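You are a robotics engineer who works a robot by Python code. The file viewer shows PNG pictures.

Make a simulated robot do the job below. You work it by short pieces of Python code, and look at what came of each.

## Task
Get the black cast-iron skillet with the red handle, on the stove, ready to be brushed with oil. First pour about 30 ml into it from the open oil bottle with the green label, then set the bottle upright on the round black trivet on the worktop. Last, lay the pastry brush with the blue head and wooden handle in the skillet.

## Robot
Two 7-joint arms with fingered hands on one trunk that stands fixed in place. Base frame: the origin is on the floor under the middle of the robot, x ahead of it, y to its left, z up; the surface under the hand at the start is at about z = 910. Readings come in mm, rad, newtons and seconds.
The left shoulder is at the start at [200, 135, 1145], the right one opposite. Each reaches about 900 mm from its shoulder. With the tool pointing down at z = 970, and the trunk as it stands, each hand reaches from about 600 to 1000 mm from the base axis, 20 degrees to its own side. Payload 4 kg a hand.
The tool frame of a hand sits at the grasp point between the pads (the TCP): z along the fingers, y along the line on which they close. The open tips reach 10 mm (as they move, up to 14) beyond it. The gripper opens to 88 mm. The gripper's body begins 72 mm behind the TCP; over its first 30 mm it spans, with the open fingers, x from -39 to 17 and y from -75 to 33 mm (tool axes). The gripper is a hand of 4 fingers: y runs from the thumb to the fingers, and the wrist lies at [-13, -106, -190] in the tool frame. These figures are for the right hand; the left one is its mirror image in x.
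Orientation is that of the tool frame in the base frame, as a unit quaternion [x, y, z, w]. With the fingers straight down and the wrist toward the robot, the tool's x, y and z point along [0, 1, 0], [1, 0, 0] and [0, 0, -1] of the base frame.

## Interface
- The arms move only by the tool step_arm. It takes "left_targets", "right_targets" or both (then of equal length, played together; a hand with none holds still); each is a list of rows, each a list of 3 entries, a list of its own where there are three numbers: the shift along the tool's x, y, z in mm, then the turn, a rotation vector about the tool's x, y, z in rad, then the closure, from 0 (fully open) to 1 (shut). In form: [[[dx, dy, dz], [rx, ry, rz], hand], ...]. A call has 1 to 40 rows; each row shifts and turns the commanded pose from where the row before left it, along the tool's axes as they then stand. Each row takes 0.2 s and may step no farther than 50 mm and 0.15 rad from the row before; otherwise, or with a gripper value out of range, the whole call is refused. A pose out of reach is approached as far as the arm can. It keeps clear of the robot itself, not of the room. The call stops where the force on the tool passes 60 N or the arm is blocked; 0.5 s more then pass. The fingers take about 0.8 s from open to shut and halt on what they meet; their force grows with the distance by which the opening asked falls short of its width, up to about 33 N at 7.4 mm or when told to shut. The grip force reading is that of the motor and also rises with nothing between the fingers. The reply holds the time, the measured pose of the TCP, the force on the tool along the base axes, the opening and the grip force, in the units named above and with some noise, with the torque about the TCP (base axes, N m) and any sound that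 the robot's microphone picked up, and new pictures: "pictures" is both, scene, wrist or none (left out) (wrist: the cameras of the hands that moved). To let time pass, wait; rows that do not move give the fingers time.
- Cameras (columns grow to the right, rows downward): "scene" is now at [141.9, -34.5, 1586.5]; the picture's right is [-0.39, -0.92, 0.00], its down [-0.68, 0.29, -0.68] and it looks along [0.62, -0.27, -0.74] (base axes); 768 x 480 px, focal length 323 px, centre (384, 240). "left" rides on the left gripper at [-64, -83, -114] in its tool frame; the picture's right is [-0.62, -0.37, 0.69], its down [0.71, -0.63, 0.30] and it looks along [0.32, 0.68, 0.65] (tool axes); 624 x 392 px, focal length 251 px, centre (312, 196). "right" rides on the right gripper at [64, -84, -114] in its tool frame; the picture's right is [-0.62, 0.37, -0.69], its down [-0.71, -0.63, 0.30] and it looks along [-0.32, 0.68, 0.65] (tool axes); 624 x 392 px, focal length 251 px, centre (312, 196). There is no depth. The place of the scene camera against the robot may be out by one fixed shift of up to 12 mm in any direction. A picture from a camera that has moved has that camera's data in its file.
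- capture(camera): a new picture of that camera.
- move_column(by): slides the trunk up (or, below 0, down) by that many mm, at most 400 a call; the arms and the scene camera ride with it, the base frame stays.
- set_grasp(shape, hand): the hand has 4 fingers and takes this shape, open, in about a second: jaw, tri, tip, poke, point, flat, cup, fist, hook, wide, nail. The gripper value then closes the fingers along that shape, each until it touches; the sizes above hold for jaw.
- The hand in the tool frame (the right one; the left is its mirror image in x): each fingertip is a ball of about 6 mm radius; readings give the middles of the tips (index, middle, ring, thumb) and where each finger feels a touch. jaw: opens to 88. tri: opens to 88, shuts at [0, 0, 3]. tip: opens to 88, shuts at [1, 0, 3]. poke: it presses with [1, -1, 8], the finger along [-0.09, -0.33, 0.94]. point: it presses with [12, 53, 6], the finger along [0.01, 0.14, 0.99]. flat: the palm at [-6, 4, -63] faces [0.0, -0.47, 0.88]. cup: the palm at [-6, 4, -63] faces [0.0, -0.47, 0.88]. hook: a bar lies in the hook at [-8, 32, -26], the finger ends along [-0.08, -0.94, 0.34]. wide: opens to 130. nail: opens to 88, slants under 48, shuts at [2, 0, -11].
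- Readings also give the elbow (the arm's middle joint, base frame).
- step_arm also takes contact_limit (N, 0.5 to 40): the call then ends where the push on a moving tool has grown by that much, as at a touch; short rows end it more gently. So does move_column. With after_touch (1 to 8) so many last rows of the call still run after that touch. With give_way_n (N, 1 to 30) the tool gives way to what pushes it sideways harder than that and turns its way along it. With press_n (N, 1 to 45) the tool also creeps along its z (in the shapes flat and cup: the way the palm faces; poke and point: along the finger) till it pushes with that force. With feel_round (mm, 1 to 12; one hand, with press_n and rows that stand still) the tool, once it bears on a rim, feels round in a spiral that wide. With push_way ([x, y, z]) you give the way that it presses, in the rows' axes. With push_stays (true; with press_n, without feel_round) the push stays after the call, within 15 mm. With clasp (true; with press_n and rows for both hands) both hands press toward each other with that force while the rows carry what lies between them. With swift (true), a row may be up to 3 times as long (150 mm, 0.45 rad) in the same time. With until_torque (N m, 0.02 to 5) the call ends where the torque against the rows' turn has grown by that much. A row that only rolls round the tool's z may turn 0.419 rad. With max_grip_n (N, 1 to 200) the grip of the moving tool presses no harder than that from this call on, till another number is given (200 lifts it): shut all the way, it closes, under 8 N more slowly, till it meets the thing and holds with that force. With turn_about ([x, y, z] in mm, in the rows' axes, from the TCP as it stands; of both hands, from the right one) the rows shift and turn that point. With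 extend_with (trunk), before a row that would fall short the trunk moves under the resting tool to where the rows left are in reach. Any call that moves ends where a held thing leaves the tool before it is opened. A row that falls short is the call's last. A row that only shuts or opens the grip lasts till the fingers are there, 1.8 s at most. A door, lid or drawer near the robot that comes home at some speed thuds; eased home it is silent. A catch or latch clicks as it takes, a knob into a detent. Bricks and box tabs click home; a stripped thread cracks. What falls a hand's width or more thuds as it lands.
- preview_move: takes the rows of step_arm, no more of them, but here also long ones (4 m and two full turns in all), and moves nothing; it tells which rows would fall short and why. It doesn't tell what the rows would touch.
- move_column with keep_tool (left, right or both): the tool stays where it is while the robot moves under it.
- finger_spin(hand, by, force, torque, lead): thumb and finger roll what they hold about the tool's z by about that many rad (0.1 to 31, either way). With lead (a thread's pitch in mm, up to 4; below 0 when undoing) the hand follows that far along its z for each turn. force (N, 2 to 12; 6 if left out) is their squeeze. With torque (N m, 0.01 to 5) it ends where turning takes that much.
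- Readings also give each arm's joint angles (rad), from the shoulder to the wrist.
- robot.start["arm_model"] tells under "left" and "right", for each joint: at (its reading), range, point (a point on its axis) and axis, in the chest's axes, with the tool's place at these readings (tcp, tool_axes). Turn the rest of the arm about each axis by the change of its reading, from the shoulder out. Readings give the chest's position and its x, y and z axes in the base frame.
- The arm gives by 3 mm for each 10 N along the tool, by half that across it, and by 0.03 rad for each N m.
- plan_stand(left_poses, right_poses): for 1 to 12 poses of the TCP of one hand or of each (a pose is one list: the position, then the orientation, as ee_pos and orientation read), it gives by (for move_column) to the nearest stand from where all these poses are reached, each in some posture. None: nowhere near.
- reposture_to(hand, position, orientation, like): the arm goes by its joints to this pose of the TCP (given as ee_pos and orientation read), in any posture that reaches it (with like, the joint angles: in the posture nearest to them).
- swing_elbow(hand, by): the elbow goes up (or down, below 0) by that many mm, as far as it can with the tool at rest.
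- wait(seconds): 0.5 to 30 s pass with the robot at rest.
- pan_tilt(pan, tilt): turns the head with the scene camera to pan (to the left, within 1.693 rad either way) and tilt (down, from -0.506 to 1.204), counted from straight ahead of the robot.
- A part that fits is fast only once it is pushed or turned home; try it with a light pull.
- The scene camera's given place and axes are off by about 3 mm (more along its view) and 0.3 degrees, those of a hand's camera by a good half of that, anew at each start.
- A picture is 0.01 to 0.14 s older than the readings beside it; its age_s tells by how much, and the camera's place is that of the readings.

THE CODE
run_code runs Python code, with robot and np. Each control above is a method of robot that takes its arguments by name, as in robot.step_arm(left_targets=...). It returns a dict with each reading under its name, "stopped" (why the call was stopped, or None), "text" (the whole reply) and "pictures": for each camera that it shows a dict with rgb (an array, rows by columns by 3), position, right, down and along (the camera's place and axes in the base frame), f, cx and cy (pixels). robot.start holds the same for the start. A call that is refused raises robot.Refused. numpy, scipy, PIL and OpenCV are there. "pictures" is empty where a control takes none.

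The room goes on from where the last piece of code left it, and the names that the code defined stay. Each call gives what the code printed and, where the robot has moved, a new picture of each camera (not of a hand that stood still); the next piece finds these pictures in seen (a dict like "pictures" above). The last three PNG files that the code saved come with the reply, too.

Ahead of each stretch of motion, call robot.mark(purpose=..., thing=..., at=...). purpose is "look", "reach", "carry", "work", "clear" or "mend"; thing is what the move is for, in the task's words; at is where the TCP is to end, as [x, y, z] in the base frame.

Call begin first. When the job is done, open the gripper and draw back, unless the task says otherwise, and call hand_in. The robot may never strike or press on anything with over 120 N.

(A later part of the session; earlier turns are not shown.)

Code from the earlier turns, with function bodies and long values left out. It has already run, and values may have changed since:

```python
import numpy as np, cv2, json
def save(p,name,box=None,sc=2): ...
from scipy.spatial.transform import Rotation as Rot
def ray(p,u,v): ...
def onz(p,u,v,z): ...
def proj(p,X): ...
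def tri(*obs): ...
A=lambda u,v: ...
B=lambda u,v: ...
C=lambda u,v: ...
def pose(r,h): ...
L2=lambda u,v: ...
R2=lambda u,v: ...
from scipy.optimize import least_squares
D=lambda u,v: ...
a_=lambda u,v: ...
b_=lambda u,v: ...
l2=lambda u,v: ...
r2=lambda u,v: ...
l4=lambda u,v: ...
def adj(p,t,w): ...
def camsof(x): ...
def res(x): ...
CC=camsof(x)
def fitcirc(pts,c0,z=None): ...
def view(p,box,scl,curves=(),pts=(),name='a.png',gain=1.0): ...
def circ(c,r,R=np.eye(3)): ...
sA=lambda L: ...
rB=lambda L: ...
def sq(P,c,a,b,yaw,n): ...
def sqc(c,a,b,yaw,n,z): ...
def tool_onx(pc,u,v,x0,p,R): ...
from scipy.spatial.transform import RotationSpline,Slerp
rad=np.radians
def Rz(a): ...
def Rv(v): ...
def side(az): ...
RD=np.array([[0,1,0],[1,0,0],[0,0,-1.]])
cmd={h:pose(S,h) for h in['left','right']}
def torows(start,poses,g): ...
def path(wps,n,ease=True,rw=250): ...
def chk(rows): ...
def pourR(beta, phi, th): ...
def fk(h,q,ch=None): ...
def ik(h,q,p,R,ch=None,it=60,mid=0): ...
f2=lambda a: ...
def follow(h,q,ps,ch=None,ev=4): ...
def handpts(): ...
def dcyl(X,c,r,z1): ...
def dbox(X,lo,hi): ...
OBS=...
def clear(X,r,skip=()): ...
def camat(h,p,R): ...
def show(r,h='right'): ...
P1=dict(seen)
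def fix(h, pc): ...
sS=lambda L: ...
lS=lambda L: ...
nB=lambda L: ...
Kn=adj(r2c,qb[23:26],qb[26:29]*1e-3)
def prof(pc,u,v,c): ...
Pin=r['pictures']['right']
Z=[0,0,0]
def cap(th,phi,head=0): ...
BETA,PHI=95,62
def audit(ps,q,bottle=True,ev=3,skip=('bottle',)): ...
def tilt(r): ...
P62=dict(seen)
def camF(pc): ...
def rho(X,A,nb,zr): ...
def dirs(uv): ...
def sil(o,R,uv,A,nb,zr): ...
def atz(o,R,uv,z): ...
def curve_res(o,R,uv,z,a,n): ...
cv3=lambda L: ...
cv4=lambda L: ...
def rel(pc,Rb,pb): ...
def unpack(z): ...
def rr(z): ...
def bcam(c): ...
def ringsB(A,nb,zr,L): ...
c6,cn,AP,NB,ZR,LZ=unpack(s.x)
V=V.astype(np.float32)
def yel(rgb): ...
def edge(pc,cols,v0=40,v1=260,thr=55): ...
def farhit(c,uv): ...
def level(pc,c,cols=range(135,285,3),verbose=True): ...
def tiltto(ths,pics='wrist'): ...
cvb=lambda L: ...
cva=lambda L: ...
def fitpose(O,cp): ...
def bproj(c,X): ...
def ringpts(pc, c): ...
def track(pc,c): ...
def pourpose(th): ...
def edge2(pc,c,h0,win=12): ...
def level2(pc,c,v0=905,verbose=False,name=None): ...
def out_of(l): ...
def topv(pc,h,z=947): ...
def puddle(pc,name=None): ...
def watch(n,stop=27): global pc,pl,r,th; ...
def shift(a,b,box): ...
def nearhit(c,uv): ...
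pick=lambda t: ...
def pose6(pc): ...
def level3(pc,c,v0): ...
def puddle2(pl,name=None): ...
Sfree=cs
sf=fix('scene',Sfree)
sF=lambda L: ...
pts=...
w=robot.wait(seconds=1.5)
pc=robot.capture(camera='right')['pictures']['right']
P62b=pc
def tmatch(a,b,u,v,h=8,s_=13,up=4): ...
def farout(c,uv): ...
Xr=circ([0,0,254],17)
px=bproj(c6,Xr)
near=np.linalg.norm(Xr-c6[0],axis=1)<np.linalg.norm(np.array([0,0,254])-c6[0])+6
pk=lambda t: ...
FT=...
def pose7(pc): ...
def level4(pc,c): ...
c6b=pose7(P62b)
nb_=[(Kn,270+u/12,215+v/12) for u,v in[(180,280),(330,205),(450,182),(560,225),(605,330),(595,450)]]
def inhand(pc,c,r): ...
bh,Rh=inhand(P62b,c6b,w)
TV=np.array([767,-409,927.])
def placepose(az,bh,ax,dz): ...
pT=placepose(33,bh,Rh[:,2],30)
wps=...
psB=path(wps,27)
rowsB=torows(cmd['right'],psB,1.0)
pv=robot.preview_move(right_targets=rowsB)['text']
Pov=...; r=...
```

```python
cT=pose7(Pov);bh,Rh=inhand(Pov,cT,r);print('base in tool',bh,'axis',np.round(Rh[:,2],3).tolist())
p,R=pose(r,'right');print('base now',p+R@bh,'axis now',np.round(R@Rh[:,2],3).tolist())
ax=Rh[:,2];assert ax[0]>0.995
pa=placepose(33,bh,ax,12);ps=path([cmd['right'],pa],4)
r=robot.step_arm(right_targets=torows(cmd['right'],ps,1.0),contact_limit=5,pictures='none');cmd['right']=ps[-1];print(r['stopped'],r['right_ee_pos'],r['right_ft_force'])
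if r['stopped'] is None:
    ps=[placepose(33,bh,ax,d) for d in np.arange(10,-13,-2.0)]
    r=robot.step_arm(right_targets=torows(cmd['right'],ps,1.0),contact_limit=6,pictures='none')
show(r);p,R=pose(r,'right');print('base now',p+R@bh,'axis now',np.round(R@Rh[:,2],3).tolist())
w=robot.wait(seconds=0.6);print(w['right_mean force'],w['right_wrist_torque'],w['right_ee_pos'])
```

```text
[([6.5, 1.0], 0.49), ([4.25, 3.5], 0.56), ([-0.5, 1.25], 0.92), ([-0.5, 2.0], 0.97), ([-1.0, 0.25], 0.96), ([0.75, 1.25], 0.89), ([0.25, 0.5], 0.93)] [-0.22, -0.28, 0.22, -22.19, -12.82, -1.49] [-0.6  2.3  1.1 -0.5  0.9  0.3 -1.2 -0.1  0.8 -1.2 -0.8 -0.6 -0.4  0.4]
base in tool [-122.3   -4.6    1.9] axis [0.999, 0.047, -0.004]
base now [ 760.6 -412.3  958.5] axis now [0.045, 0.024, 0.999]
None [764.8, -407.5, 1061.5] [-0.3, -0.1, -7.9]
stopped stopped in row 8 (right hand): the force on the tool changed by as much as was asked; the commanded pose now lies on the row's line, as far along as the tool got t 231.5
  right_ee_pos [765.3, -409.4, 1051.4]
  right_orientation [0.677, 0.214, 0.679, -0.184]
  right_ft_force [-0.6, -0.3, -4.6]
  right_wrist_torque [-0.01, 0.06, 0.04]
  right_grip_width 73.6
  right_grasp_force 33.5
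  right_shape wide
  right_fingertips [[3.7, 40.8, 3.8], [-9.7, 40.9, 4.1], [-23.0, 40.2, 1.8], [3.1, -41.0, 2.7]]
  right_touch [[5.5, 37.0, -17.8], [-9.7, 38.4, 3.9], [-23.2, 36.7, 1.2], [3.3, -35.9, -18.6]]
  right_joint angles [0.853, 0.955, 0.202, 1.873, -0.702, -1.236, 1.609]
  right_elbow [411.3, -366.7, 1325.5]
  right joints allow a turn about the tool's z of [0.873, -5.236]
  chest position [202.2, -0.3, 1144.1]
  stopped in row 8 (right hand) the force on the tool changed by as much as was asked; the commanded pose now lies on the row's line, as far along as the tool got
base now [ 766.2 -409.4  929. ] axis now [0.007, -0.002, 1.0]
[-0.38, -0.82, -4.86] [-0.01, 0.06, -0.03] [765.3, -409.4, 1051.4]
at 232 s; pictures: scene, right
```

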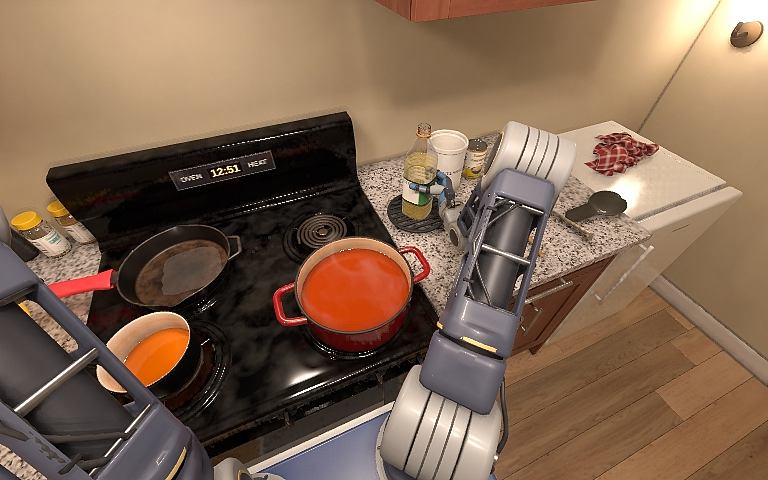

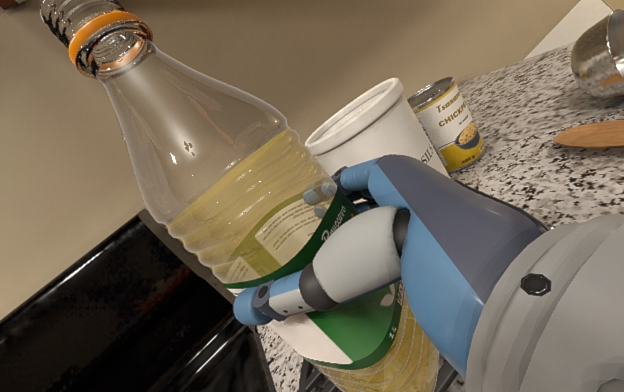

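```python
cmd['right']=(pose(w,'right')[0],ps[-1][1]);p,R=cmd['right']
pdn=p+[0,0,-1.3];zh=R[:,2]*[1,1,0];pret=pdn-zh*88+[0,0,10]
robot.mark(purpose='clear',thing='oil bottle',at=pret.tolist())
ps1=[(pdn,R)]*5;gs=[1.0,0.47,0.38,0.25,0.14]
r=robot.step_arm(right_targets=torows(cmd['right'],ps1,gs),pictures='wrist');cmd['right']=ps1[-1];show(r)
if r['right_grip_width']>100 and r['stopped'] is None:
    ps=path([cmd['right'],(pret,R)],6)
    r=robot.step_arm(right_targets=torows(cmd['right'],ps,0.14),pictures='both');cmd['right']=ps[-1];show(r);Pret=r['pictures']
print('brush',[onz(*q_,917) for q_ in sF([(480,822),(500,811),(580,775),(660,737),(765,692),(742,660),(788,718),(838,615),(888,663)])])
print('edges',[onz(*q_,917) for q_ in sF([(570,760),(585,795),(650,723),(665,755),(745,675),(778,710)])])
```

```text
stopped None t 234.7
  right_ee_pos [765.0, -409.0, 1049.2]
  right_orientation [0.677, 0.215, 0.68, -0.184]
  right_ft_force [-0.5, 0.0, -0.4]
  right_mean force [-0.23, -0.37, 0.15]
  right_wrist_torque [-0.03, 0.01, -0.01]
  right_grip_width 111.7
  right_grasp_force 0.1
  right_shape wide
  right_fingertips [[5.4, 61.8, -5.3], [-7.9, 63.0, -3.1], [-23.3, 62.2, -7.0], [-0.5, -62.1, -5.9]]
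  right_joint angles [0.852, 0.958, 0.202, 1.874, -0.702, -1.241, 1.606]
  right_elbow [413.7, -367.7, 1319.8]
  right joints allow a turn about the tool's z of [0.873, -5.061]
  chest position [202.0, -0.2, 1144.2]
stopped None t 236.4
  right_ee_pos [689.5, -457.0, 1059.3]
  right_orientation [0.676, 0.216, 0.68, -0.185]
  right_ft_force [-0.5, 1.0, 0.6]
  right_wrist_torque [0.0, -0.01, 0.01]
  right_grip_width 111.4
  right_grasp_force 0.0
  right_shape wide
  right_fingertips [[5.4, 61.8, -5.3], [-7.9, 63.0, -3.1], [-23.3, 62.2, -7.0], [-0.5, -62.1, -5.9]]
  right_joint angles [1.0, 0.906, 0.138, 1.95, -0.876, -1.321, 1.681]
  right_elbow [371.5, -390.3, 1339.2]
  right joints allow a turn about the tool's z of [0.873, -5.76]
  chest position [202.0, -0.3, 1144.2]
brush [array([ 492.5, -373.3,  917. ]), array([ 494. , -383.8,  917. ]), array([ 496.4, -424.4,  917. ]), array([ 499.8, -466.9,  917. ]), array([ 502.2, -523.1,  917. ]), array([ 520.9, -524.8,  917. ]), array([ 486.7, -523.4,  917. ]), array([ 525.5, -580.5,  917. ]), array([ 494.3, -582.9,  917. ])]
edges [array([ 504.6, -424.8,  917. ]), array([ 487. , -420.6,  917. ]), array([ 507.7, -467.3,  917. ]), array([ 491. , -463.3,  917. ]), array([ 513.4, -520.9,  917. ]), array([ 491.9, -522.1,  917. ])]
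at 236 s; pictures: scene, right
```

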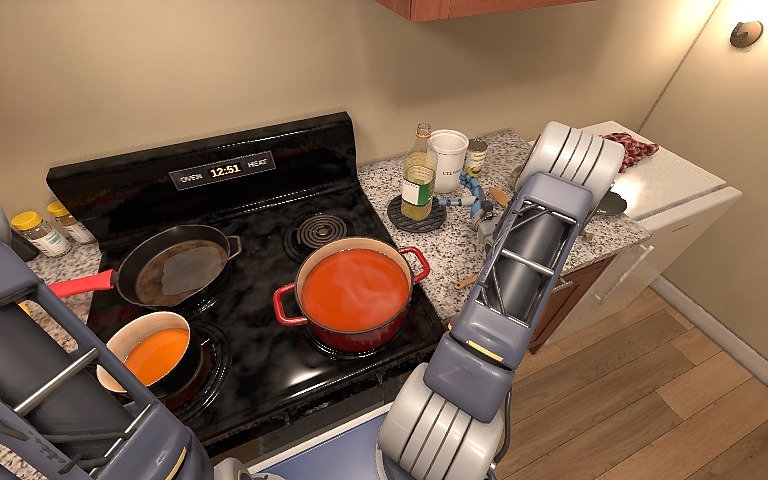

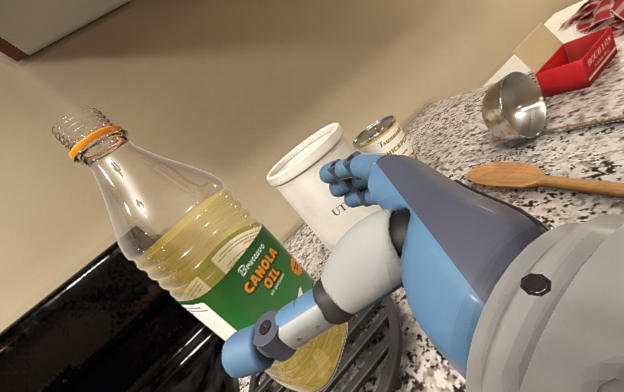

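```python
rin=fix('right',Pin)
view(rin,(564,120,624,225),10,name='a.png');view(Kn,(395,335,475,392),12,name='b.png',gain=1.3)
view(fix('right',P1['right']),(170,285,290,375),9,name='c.png')
BU=np.array([-0.083,0.9965,0]);RB=Rz(rad(4.8))@RD
PB=np.array([498.5,-450,920.])
ps=path([cmd['right'],(np.array([590,-480,1045.]),Slerp([0,1],Rot.from_matrix([cmd['right'][1],RB]))(0.5).as_matrix()),(PB+[0,0,70],RB)],18)
q=audit(ps+[(PB,RB)],np.array(r['right_joint angles']),bottle=False)
print(robot.preview_move(right_targets=torows(cmd['right'],ps+[(PB,RB)],0.5))['text'])
for yaw in(5,20,35,50):
    RS=Rz(rad(yaw))@RD;PS=np.array([779,233,958.])+RS[:,0]*27
    ps2=path([(PB,RB),(PB+[10,0,120],RB),(np.array([660,-330,1110.]),RB),(np.array([740,-100,1100.]),Rz(rad(yaw/2))@RD),(PS+[0,-30,110],RS),(PS,RS)],30)
    print(yaw);follow('right',q,ps2,ev=6)
    print(robot.preview_move(right_targets=torows(cmd['right'],ps[2::3]+[(PB,RB)]+ps2,0.5))['text'].split('\n')[0])
```

```text
0 [ 688.3 -458.8 1060.1] [1.0, 0.91, 0.13, 1.93, -0.9, -1.31, 1.68] 0.0 hand {} arm {} bot 
3 [ 655.1 -470.8 1057.8] [1.01, 0.85, 0.01, 1.9, -1.14, -1.28, 1.64] 0.0 hand {} arm {} bot 
6 [ 615.2 -478.7 1050.9] [1.0, 0.77, -0.11, 1.86, -1.39, -1.23, 1.54] 0.0 hand {} arm {} bot 
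9 [ 577.  -479.4 1041. ] [0.96, 0.7, -0.2, 1.88, -1.6, -1.15, 1.4] 0.0 hand {} arm {} bot 
12 [ 540.4 -471.2 1022.3] [0.89, 0.62, -0.27, 1.96, -1.73, -1.01, 1.18] 0.0 hand {} arm {} bot 
15 [ 507.6 -455.7  997.7] [0.81, 0.54, -0.31, 2.1, -1.76, -0.81, 0.91] 0.0 hand {} arm {} bot 
18 [ 498.5 -450.   920. ] [0.85, 0.7, -0.24, 2.15, -1.52, -0.72, 0.54] 0.0 hand {'top': 9} arm {} bot 
every row is in reach
right fingertips at the last pose, as now bent (base frame): [[558.0, -439.0, 923.0], [560.0, -453.0, 921.0], [561.0, -467.0, 925.0], [436.0, -454.0, 924.0]]
5
0 [0.84, 0.67, -0.24, 2.15, -1.55, -0.71, 0.58] 0.0 elb [ 359.2 -328.  1406.4] wr [ 394.1 -471.4 1120.4]
6 [0.6, 0.34, -0.31, 2.04, -2.03, -0.7, 1.32] 0.0 elb [ 318.5 -230.2 1473.8] wr [ 459.2 -438.9 1273.3]
12 [0.08, 0.33, -0.26, 1.95, -2.24, -0.39, 2.01] 0.0 elb [ 349.8 -155.4 1474.2] wr [ 599.2 -255.5 1297.2]
18 [-0.72, 0.52, -0.63, 1.79, -2.54, -0.32, 2.83] 0.0 elb [ 368.7  -15.2 1442.6] wr [ 649.1  -21.  1285.1]
24 [-1.21, 1.2, -1.37, 1.28, -1.91, -0.86, 3.0] 0.006 elb [ 351.6  169.8 1270.3] wr [ 671.9  198.7 1261.9]
29 [-1.23, 1.54, -1.53, 1.21, -1.57, -0.9, 3.0] 0.06 elb [ 353.7  193.3 1155.3] wr [ 672.2  238.2 1147.9]
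right hand would fall short: row 29, 30, 31, 32, 33, 34, 35, 36, 37 (row 29: the arm would meet the other arm; short by 9.0 mm and 0.0 rad; another posture of the arm reaches the last pose; with extend_with the robot looks for a place from which the rows are in reach)
20
0 [0.84, 0.67, -0.24, 2.15, -1.55, -0.71, 0.58] 0.0 elb [ 359.2 -328.  1406.4] wr [ 394.1 -471.4 1120.4]
6 [0.6, 0.34, -0.31, 2.04, -2.03, -0.7, 1.32] 0.0 elb [ 318.3 -229.7 1474. ] wr [ 459.3 -438.  1273.4]
12 [0.1, 0.34, -0.24, 1.94, -2.22, -0.42, 1.95] 0.0 elb [ 351.3 -158.9 1473.3] wr [ 600.9 -259.9 1297.2]
18 [-0.51, 0.47, -0.4, 1.8, -2.47, -0.31, 2.54] 0.0 elb [ 376.   -51.4 1450.6] wr [ 651.7  -40.3 1285.1]
24 [-0.92, 0.81, -0.6, 1.36, -2.56, -0.48, 2.98] 0.0 elb [ 386.8   76.9 1372.2] wr [ 674.1  171.  1261.9]
29 [-0.91, 1.02, -0.52, 1.3, -2.49, -0.32, 2.99] 0.0 elb [ 411.8  111.6 1305.3] wr [ 674.4  210.4 1147.9]
right hand would fall short: row 33, 34, 35, 36, 37 (row 33: the arm would meet the other arm; short by 7.0 mm and 0.0 rad; another posture of the arm reaches the last pose; with extend_with the robot looks for a place from which the rows are in reach)
35
0 [0.84, 0.67, -0.24, 2.15, -1.55, -0.71, 0.58] 0.0 elb [ 359.2 -328.  1406.4] wr [ 394.1 -471.4 1120.5]
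6 [0.59, 0.34, -0.31, 2.04, -2.03, -0.69, 1.33] 0.0 elb [ 318.2 -228.6 1474.3] wr [ 460.8 -436.2 1274.1]
12 [0.12, 0.35, -0.23, 1.93, -2.21, -0.45, 1.9] 0.0 elb [ 353.1 -161.9 1472.2] wr [ 603.2 -263.6 1297.2]
18 [-0.33, 0.46, -0.22, 1.79, -2.38, -0.36, 2.25] 0.0 elb [ 383.5  -80.2 1452.6] wr [ 657.5  -60.1 1285.2]
24 [-0.73, 0.74, -0.34, 1.39, -2.52, -0.45, 2.6] 0.0 elb [ 408.    35.4 1388. ] wr [ 683.3  144.4 1262.1]
29 [-0.71, 0.95, -0.23, 1.34, -2.46, -0.26, 2.56] 0.0 elb [ 442.7   65.3 1324.6] wr [ 683.8  184.1 1147.9]
every row is in reach
50
0 [0.84, 0.67, -0.24, 2.15, -1.55, -0.71, 0.58] 0.0 elb [ 359.2 -327.9 1406.5] wr [ 394.1 -471.4 1120.6]
6 [0.59, 0.33, -0.31, 2.04, -2.03, -0.68, 1.34] 0.0 elb [ 318.4 -227.1 1474.7] wr [ 463.5 -433.6 1275.2]
12 [0.14, 0.35, -0.21, 1.91, -2.21, -0.47, 1.86] 0.0 elb [ 355.2 -164.4 1471. ] wr [ 605.9 -266.6 1297.2]
18 [-0.19, 0.47, -0.1, 1.76, -2.32, -0.45, 2.01] 0.0 elb [ 391.2 -100.3 1450.7] wr [ 666.4  -79.1 1285.4]
24 [-0.55, 0.73, -0.13, 1.38, -2.48, -0.52, 2.26] 0.0 elb [ 428.9    1.4 1390.5] wr [ 698.8  120.7 1262.4]
29 [-0.54, 0.95, -0.02, 1.33, -2.41, -0.33, 2.17] 0.0 elb [ 468.    27.5 1326.6] wr [ 699.8  161.2 1147.9]
every row is in reach
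at 236 s; pictures: scene, a.png, b.png, c.png
```

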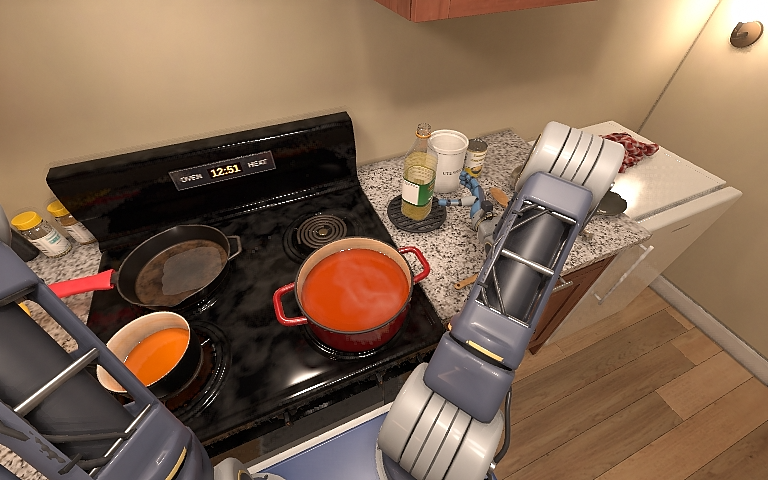

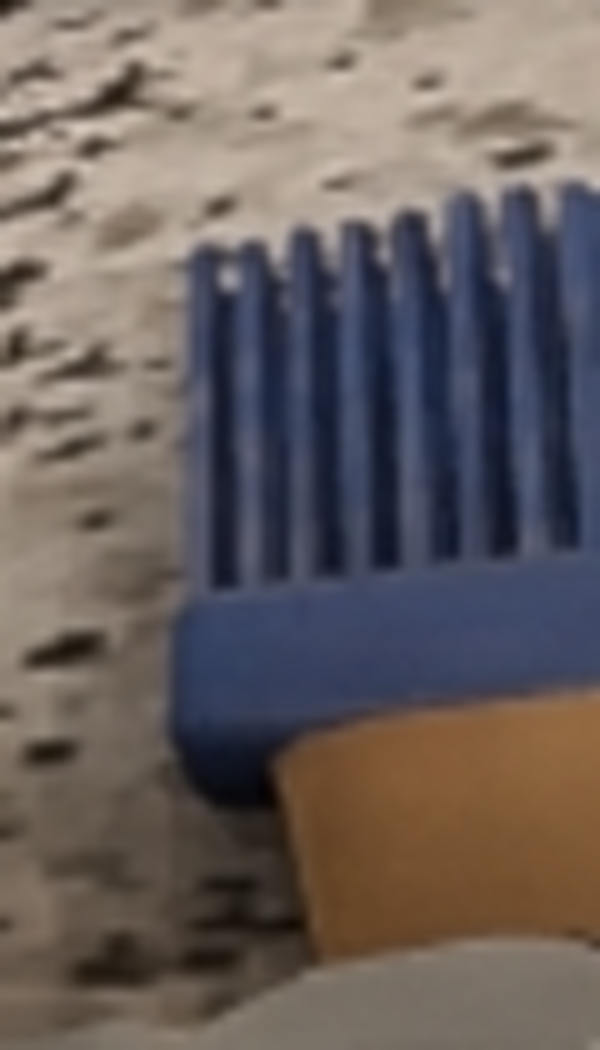

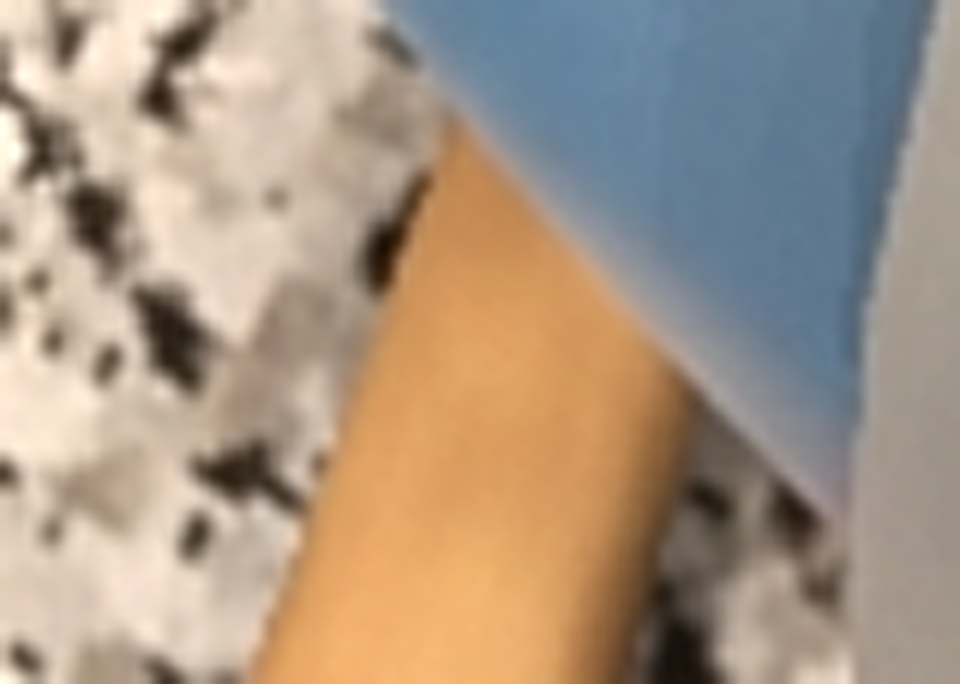

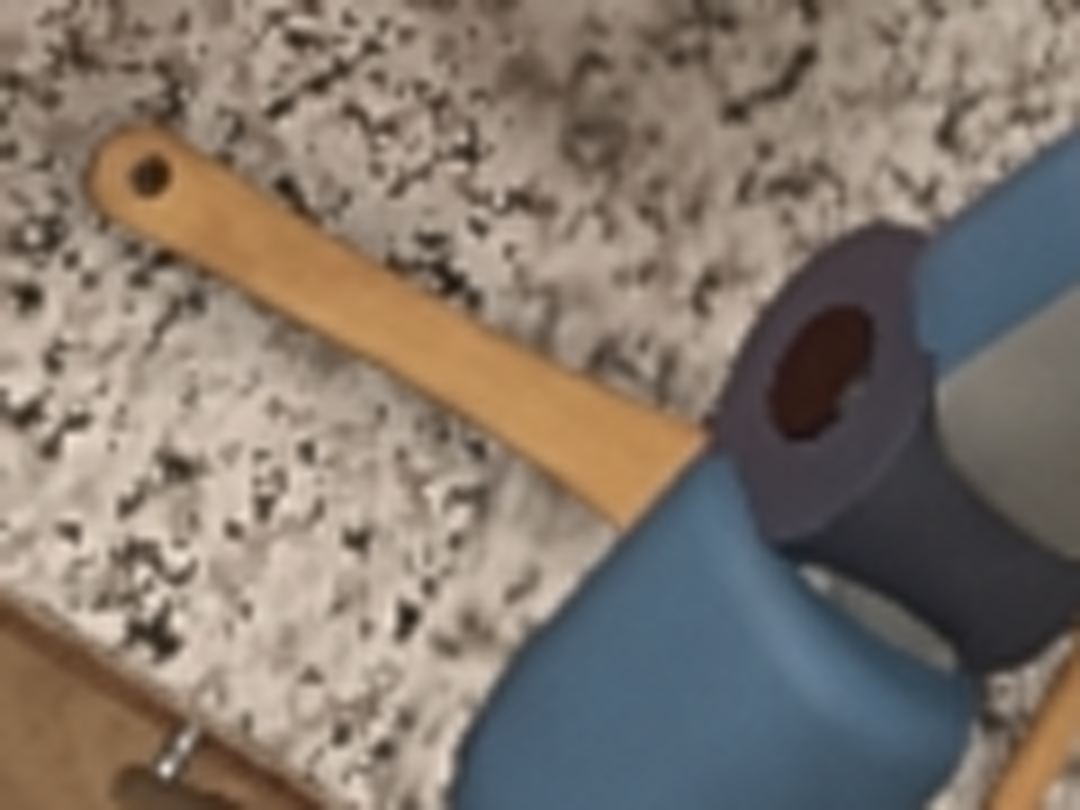

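```python
PB=np.array([501.9,-485,912.])-RB[:,0]*2
robot.mark(purpose='reach',thing='pastry brush',at=PB.tolist())
r=robot.set_grasp(shape='nail',hand='right')
ps=path([cmd['right'],(np.array([595,-485,1035.]),Slerp([0,1],Rot.from_matrix([cmd['right'][1],RB]))(0.5).as_matrix()),(PB+[0,0,50],RB)],18)
rows=torows(cmd['right'],ps,np.interp(range(18),[0,4,15],[0,0.05,0.64]));print(chk(rows))
audit(ps,np.array(r['right_joint angles']),bottle=False,ev=6)
r=robot.step_arm(right_targets=rows,pictures='none');cmd['right']=ps[-1];show(r)
Pb=robot.capture(camera='right')['pictures']['right'];view(Pb,(100,60,500,392),3,name='a.png')
```

```text
(np.float64(16.08297372196078), np.float64(0.12092475109013906))
0 [ 688.5 -458.5 1060. ] [1.0, 0.91, 0.13, 1.93, -0.9, -1.31, 1.68] 0.0 hand {} arm {} bot 
6 [ 618.8 -482.  1044.1] [0.99, 0.8, -0.11, 1.84, -1.39, -1.23, 1.54] 0.0 hand {} arm {} bot 
12 [ 544.9 -486.5 1003.5] [0.9, 0.68, -0.28, 1.9, -1.72, -1.03, 1.17] 0.0 hand {} arm {} bot 
17 [ 502.1 -487.   962. ] [0.82, 0.65, -0.32, 2.03, -1.73, -0.78, 0.79] 0.0 hand {'top': 51} arm {} bot 
stopped None t 241.4
  right_ee_pos [501.5, -485.1, 961.1]
  right_orientation [0.676, 0.737, -0.001, 0.0]
  right_ft_force [-0.1, 0.7, -0.4]
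  right_wrist_torque [-0.02, -0.02, -0.01]
  right_grip_width 29.8
  right_grasp_force 0.1
  right_shape nail
  right_fingertips [[1.0, 20.7, -10.7], [-6.5, -3.5, -39.8], [-21.3, -5.8, -47.5], [0.1, -21.3, -12.6]]
  right_joint angles [0.831, 0.641, -0.321, 2.042, -1.73, -0.784, 0.777]
  right_elbow [356.9, -320.4, 1413.3]
  right joints allow a turn about the tool's z of [4.712, -4.887]
  chest position [201.9, -0.2, 1144.2]
at 241 s; pictures: scene, right, a.png
```

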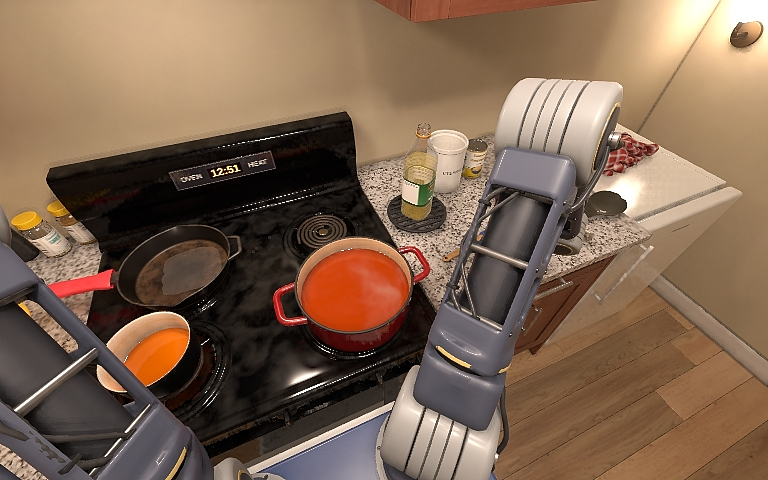

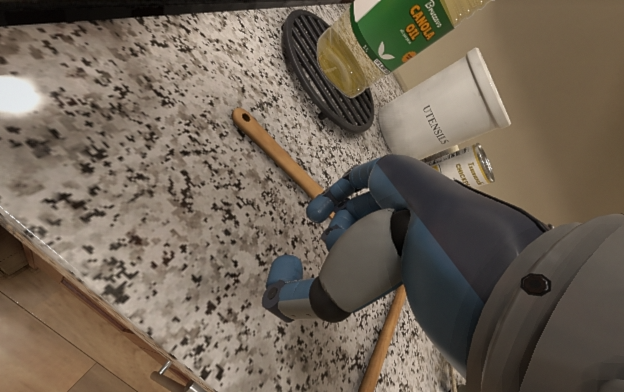

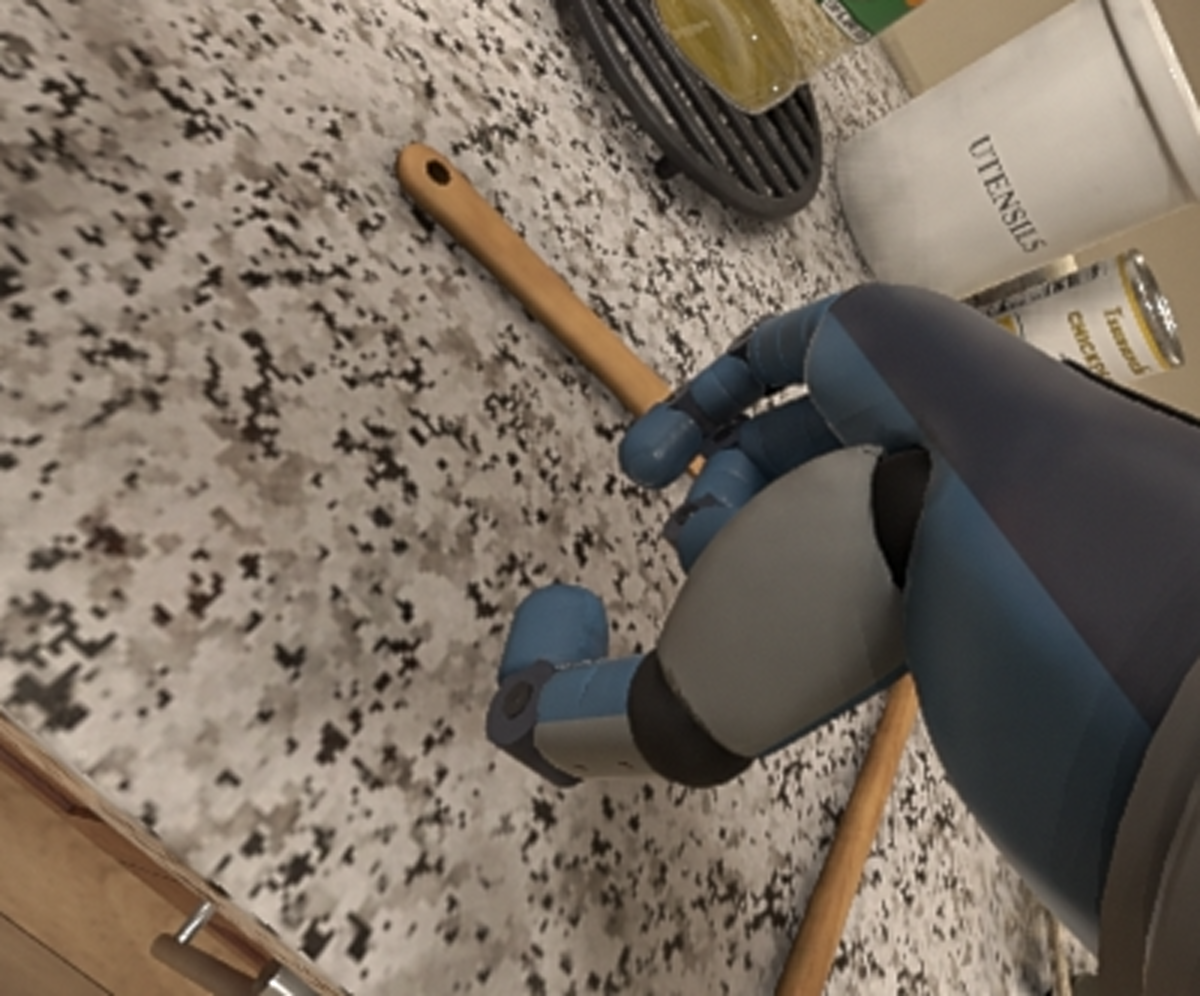

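```python
kb=fix('right',Pb);kB=lambda u,v:(kb,100+u/3,60+v/3)
print('hole',tri(kB(437,172),sF([(500,811)])[0],(CC['right'],*b_(186,657)[1:])))
for zt in(917,919):
    up_=np.array([onz(*kB(*q_),zt-1) for q_ in[(470,180),(560,275),(620,338),(670,388)]]);lo_=np.array([onz(*kB(*q_),zt-6) for q_ in[(415,200),(520,300),(580,357),(635,412)]])
    print(zt,onz(*kB(437,172),zt),'\n',up_[:,:2].ravel(),'\n',lo_[:,:2].ravel())
p,R=pose(r,'right');print([ (p+R@np.array(t)) for t in r['right_fingertips']],proj(kb,[p+R@np.array(t) for t in r['right_fingertips']]).ravel(),kB(655,448)[1:],kB(560,625)[1:])
```

```text
hole (array([ 494.5, -384.7,  956.6]), [40.1, 24.4, 16.2])
917 [ 580.1 -400.2  917. ] 
 [ 590.2 -406.5  596.8 -444.7  601.8 -473.   607.1 -498.2] 
 [ 572.2 -402.7  580.8 -442.8  586.3 -468.6  591.1 -495.1]
919 [ 578.  -400.5  919. ] 
 [ 588.  -406.8  594.5 -444.5  599.4 -472.5  604.7 -497.3] 
 [ 570.3 -403.   578.8 -442.6  584.2 -468.1  588.9 -494.3]
[array([ 522.1, -482.3,  971.8]), array([ 498.6, -491.8, 1000.9]), array([ 497.6, -506.8, 1008.6]), array([ 480.3, -486.8,  973.7])] [320.4 215.2 354.6 243.7 383.1 264.  296.  271.4] (318.33333333333337, 209.33333333333334) (286.66666666666663, 268.33333333333337)
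at 241 s; pictures: none, as the robot has not moved
```

```python
print(r['text'])
cs=robot.capture(camera='scene')['pictures']['scene'];Pb2=robot.capture(camera='right')['pictures']['right']
view(cs,(375,150,565,310),5,name='a.png');view(Pret['scene'],(375,150,565,310),5,name='b.png')
kb=fix('right',Pb2)
print('spoon',[onz(*kB(*q_),916) for q_ in[(903,700),(850,850),(805,990)]],[onz(*q_,916) for q_ in sF([(790,335),(900,490),(1005,635)])])
print(np.abs(np.array(Pb2['rgb']).astype(float)-np.array(Pb['rgb']))[100:200,225:330].mean())
view(Pb2,(200,80,360,240),6,name='c.png')
```

```text
clock: 241.4
left_ee_pos: [598.6, 439.8, 1190.8]
left_orientation: [0.865, 0.502, 0.0, -0.001]
left_ft_force: [-0.7, -0.2, -0.1]
left_wrist_torque: [-0.01, 0.02, -0.01]
left_grip_width: 87.5
left_grasp_force: 0.1
left_shape: jaw
left_fingertips: [[-5.0, 49.4, 1.5], [9.8, 50.2, 2.0], [23.1, 50.3, -0.1], [-0.3, -49.9, 0.5]]
left_joint angles: [0.234, 0.539, -0.935, 1.553, 1.084, 1.442, -1.89]
left_elbow: [391.6, 208.8, 1441.6]
right_ee_pos: [501.5, -485.1, 961.1]
right_orientation: [0.676, 0.737, -0.001, 0.0]
right_ft_force: [-0.1, 0.7, -0.4]
right_wrist_torque: [-0.02, -0.02, -0.01]
right_grip_width: 29.8
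right_grasp_force: 0.1
right_shape: nail
right_fingertips: [[1.0, 20.7, -10.7], [-6.5, -3.5, -39.8], [-21.3, -5.8, -47.5], [0.1, -21.3, -12.6]]
right_joint angles: [0.831, 0.641, -0.321, 2.042, -1.73, -0.784, 0.777]
right_elbow: [356.9, -320.4, 1413.3]
right joints allow a turn about the tool's z of: [4.712, -4.887]
trunk travel left (down, up): [-600.0, 170.0]
chest position: [201.9, -0.2, 1144.2]
chest axes: [[1.0, 0.0, -0.0014], [0.0, 1.0, 0.0001], [0.0014, -0.0001, 1.0]]
head pan, tilt: [-0.403, 0.827]
spoon [array([ 607.6, -660.9,  916. ]), array([ 538.7, -648.6,  916. ]), array([ 493.7, -642.4,  916. ])] [array([ 690.1, -680.4,  916. ]), array([ 578.1, -658.9,  916. ]), array([ 487.2, -642.3,  916. ])]
5.713777777777778
at 241 s; pictures: a.png, b.png, c.png
```

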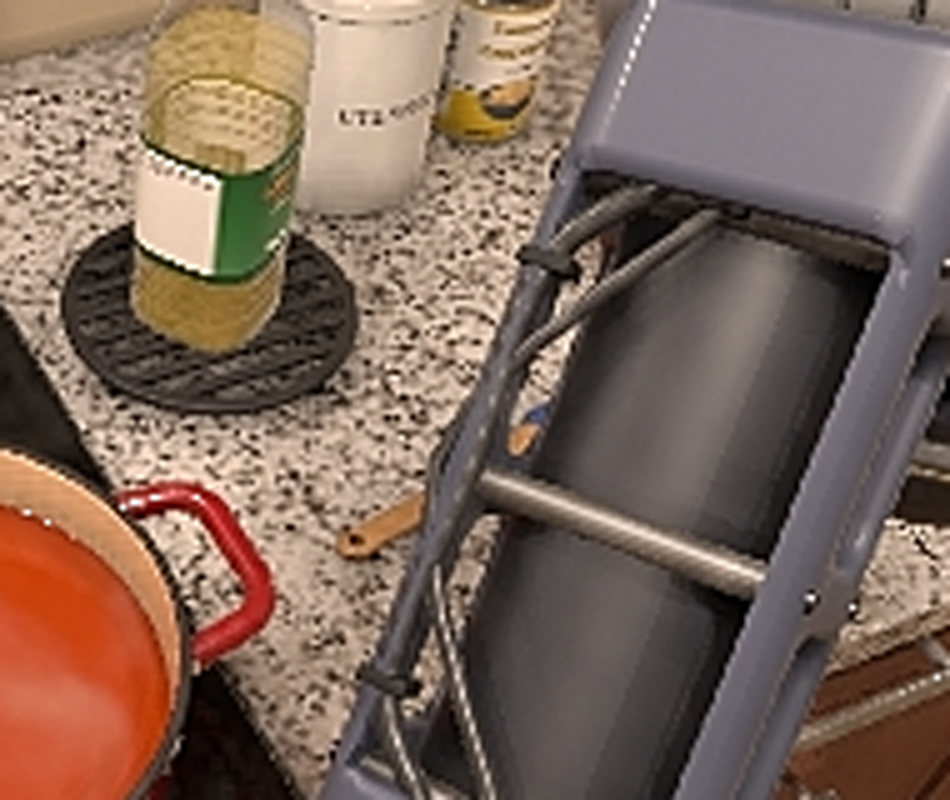

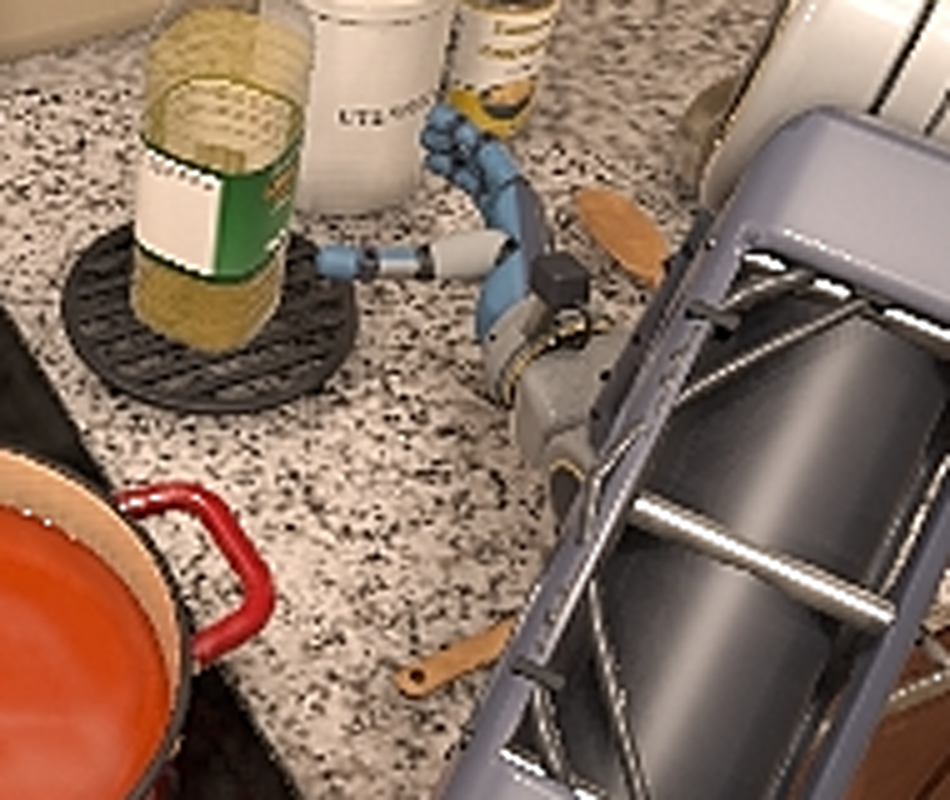

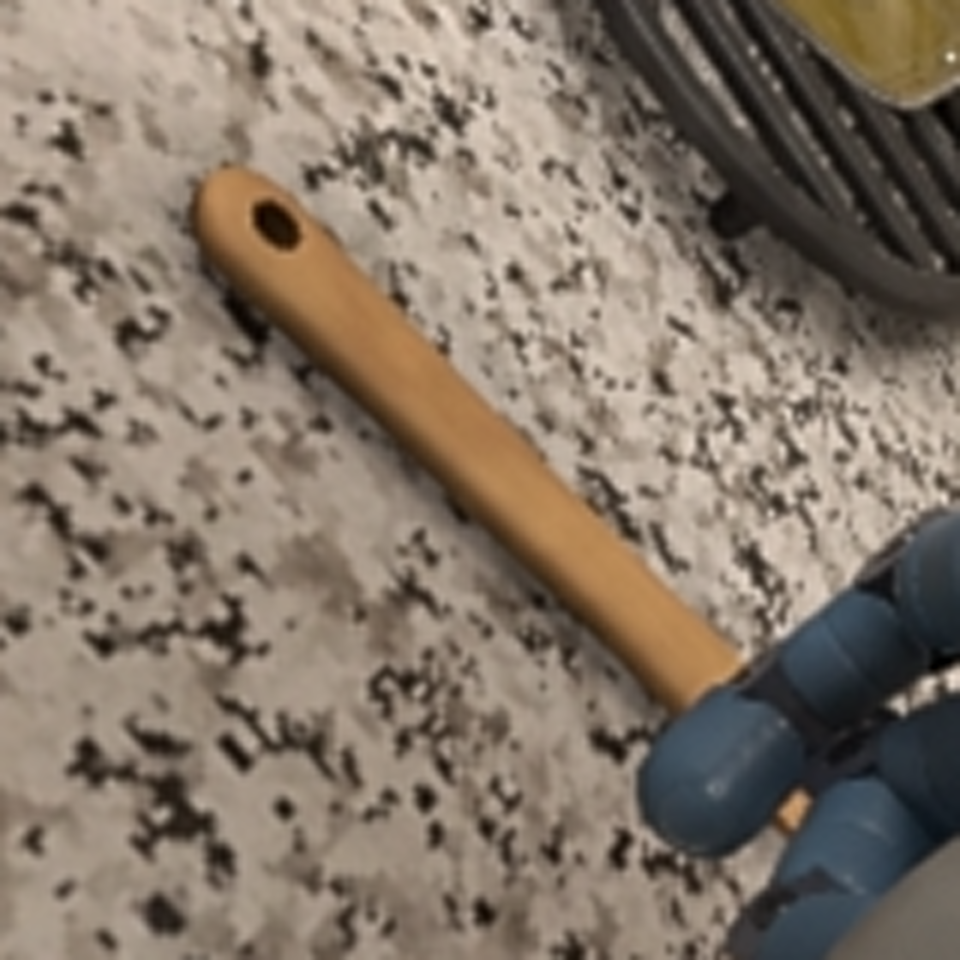

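```python
sn=fix('scene',cs);k6=lambda u,v:(kb,200+u/6,80+v/6)
Hh,e=tri(k6(277,223),(sn,375+355/5,150+540/5));print('hole',Hh,e,onz(*k6(277,223),917),onz(sn,375+355/5,150+540/5,917))
zt=917.5
up_=np.array([onz(*k6(*q_),zt-1.5) for q_ in[(330,232),(430,342),(560,478),(650,570),(738,655)]]);lo_=np.array([onz(*k6(*q_),zt-5.5) for q_ in[(235,285),(330,378),(460,500),(570,608),(672,708)]])
fu=np.polyfit(up_[:,1],up_[:,0],1);fl=np.polyfit(lo_[:,1],lo_[:,0],1);fm=(fu+fl)/2;print(fu,fl,np.degrees(np.arctan(-fm[0])))
yaw=np.arctan(-fm[0]);RB=Rz(yaw)@RD
hole=onz(*k6(277,223),zt);yg=hole[1]-102*np.cos(yaw)
PB=np.array([np.polyval(fm,yg),yg,905.]);print(PB,'width',np.polyval(fu,yg)-np.polyval(fl,yg))
ps=path([cmd['right'],(PB+[-25,4,48],RB),(PB+[0,0,24],RB)],7)
robot.mark(purpose='reach',thing='pastry brush',at=PB.tolist())
r=robot.step_arm(right_targets=torows(cmd['right'],ps,0.62),pictures='none');cmd['right']=ps[-1];show(r)
Pb3=robot.capture(camera='right')['pictures']['right'];k3=fix('right',Pb3)
cl_=np.array([[np.polyval(fm,y_),y_,zt] for y_ in np.linspace(-390,-540,20)])
view(k3,(130,70,400,340),4,[cl_,np.array([PB+[0,0,12]-RB[:,1]*16,PB+[0,0,12]+RB[:,1]*16])],name='a.png')
```

```text
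hole [ 581.  -400.3  916.9] [0.2, 0.2] [ 580.7 -400.3  917. ] [ 581.1 -400.4  917. ]
[ -0.2 513.8] [ -0.2 490. ] 10.955150708547183
[ 598.8 -500.5  905. ] width 15.654851747077714
stopped None t 243.3
  right_ee_pos [597.9, -499.0, 927.4]
  right_orientation [0.635, 0.772, 0.0, -0.002]
  right_ft_force [-0.1, -0.1, -0.9]
  right_wrist_torque [0.02, -0.01, 0.02]
  right_grip_width 33.1
  right_grasp_force 0.0
  right_shape nail
  right_fingertips [[0.6, 22.6, -9.9], [-7.6, -3.1, -38.8], [-20.9, -5.7, -46.3], [0.7, -22.6, -11.2]]
  right_joint angles [0.733, 0.836, -0.276, 1.742, -1.785, -0.785, 0.937]
  right_elbow [410.9, -336.5, 1356.7]
  right joints allow a turn about the tool's z of [4.363, -4.887]
  chest position [202.0, -0.3, 1144.2]
at 243 s; pictures: scene, right, a.png
```

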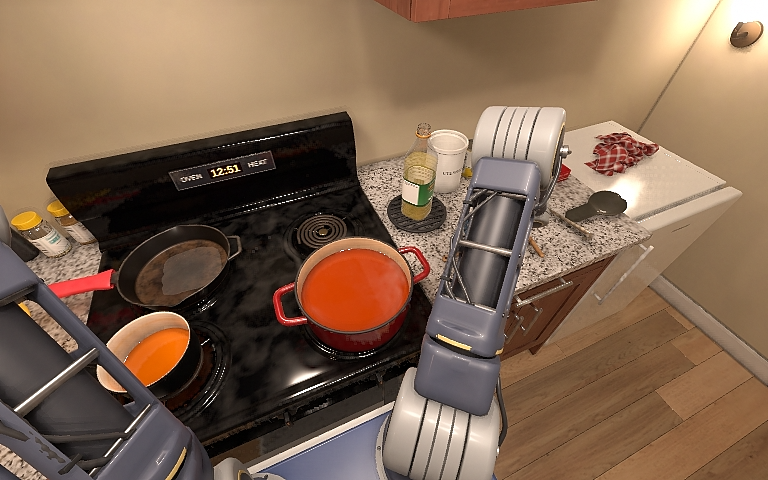

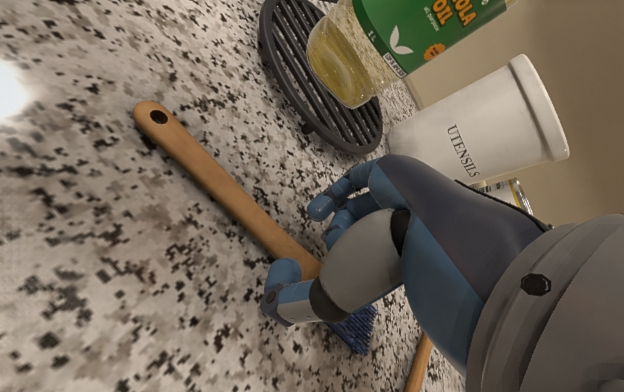

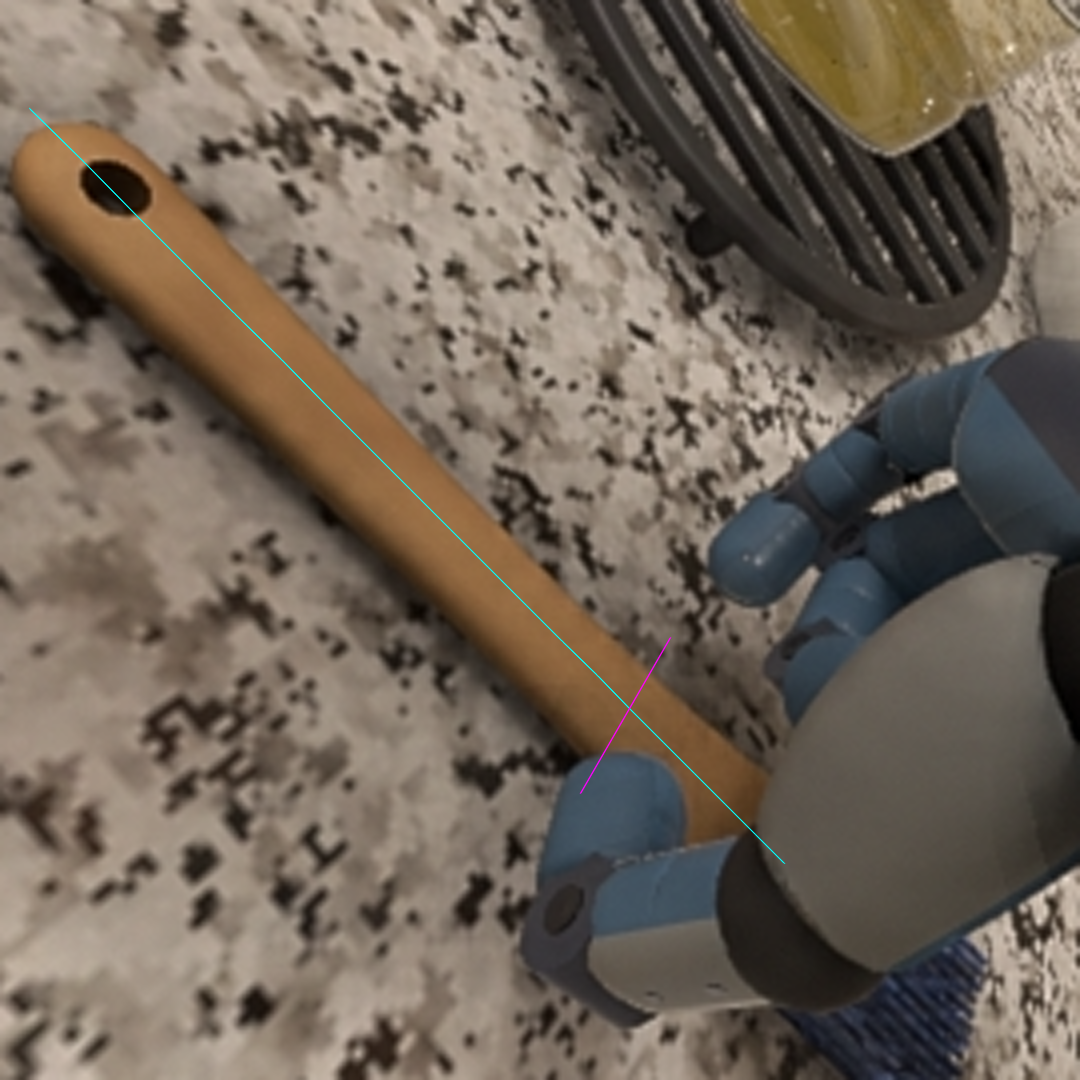

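```python
ps=[(PB+[0,0,dz],RB) for dz in(18,11,5.5)]
r=robot.step_arm(right_targets=torows(cmd['right'],ps,0.64),contact_limit=3,pictures='none');cmd['right']=ps[-1];print(r['stopped'],r['right_ee_pos'],r['right_ft_force'])
assert r['stopped'] is None
r=robot.step_arm(right_targets=[[Z,Z,0.64]]*5,press_n=3,pictures='none');print(r['stopped'],r['right_ee_pos'],r['right_ft_force'],r.get('right_mean force'),r.get('right_touch'))
if r.get('right_mean force',[0,0,0])[2]<1.0 and r['right_ft_force'][2]<1.5:
    r=robot.step_arm(right_targets=[[Z,Z,0.64]]*4,press_n=3,pictures='none');print(r['stopped'],r['right_ee_pos'],r['right_ft_force'],r.get('right_mean force'),r.get('right_touch'))
assert r['right_ee_pos'][2]<909
r=robot.step_arm(right_targets=[[Z,Z,1.0]]*2,press_n=3,max_grip_n=6,pictures='wrist');show(r);Pg=r['pictures']['right']
```

```text
None [597.5, -497.1, 909.1] [-0.5, -0.5, 0.6]
None [598.3, -498.6, 904.6] [0.0, -0.3, 3.4] [0.15, 0.09, 0.84] [[3.7, 19.0, -4.6], None, None, None]
stopped None t 246.5
  right_ee_pos [597.6, -498.8, 905.5]
  right_orientation [0.635, 0.772, 0.0, -0.001]
  right_ft_force [1.2, -0.2, 2.3]
  right_mean force [0.63, -0.02, 2.73]
  right_wrist_torque [0.0, 0.01, 0.0]
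  right_grip_width 20.1
  right_grasp_force 0.2
  right_shape nail
  right_fingertips [[2.0, 13.1, -11.5], [-7.0, -3.3, -39.4], [-20.9, -5.7, -46.3], [1.6, -18.7, -11.2]]
  right_touch [[5.8, 8.6, -5.0], None, None, None]
  right_joint angles [0.747, 0.881, -0.257, 1.737, -1.74, -0.77, 0.881]
  right_elbow [413.2, -342.9, 1345.8]
  right joints allow a turn about the tool's z of [4.363, -5.061]
  chest position [202.0, -0.2, 1144.2]
at 247 s; pictures: scene, right
```

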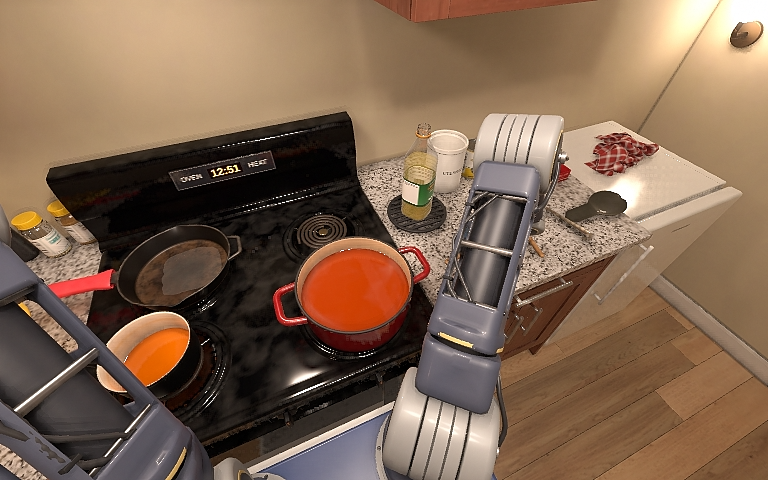

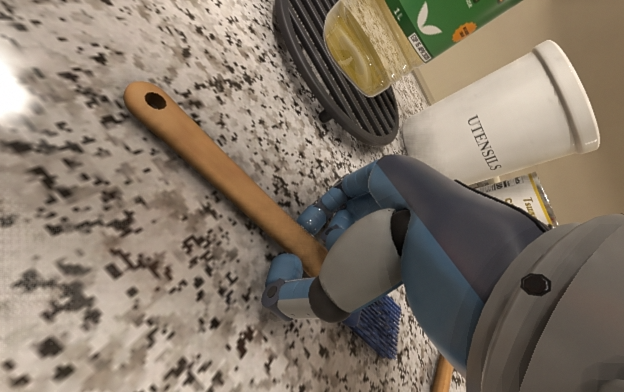

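```python
r=robot.step_arm(right_targets=[[Z,Z,1.0]]*4,press_n=3,pictures='wrist');show(r);Pg=r['pictures']['right'];view(Pg,(220,150,420,370),5,name='a.png',gain=1.3)
```

```text
stopped None t 248.1
  right_ee_pos [597.3, -499.3, 905.9]
  right_orientation [0.635, 0.773, 0.0, -0.001]
  right_ft_force [-1.4, 0.5, 4.6]
  right_mean force [-1.69, 0.13, 3.63]
  right_wrist_torque [-0.02, -0.03, 0.01]
  right_grip_width 12.1
  right_grasp_force 7.1
  right_shape nail
  right_fingertips [[3.6, 9.4, -10.2], [-7.1, -2.5, -47.4], [-21.2, -6.3, -52.9], [1.8, -16.8, -11.2]]
  right_touch [[3.4, 6.3, -9.2], None, None, [1.1, -12.5, -8.3]]
  right_joint angles [0.745, 0.88, -0.258, 1.737, -1.744, -0.768, 0.885]
  right_elbow [413.2, -342.9, 1345.8]
  right joints allow a turn about the tool's z of [4.363, -5.061]
  chest position [201.8, -0.2, 1144.2]
at 248 s; pictures: scene, right, a.png
```

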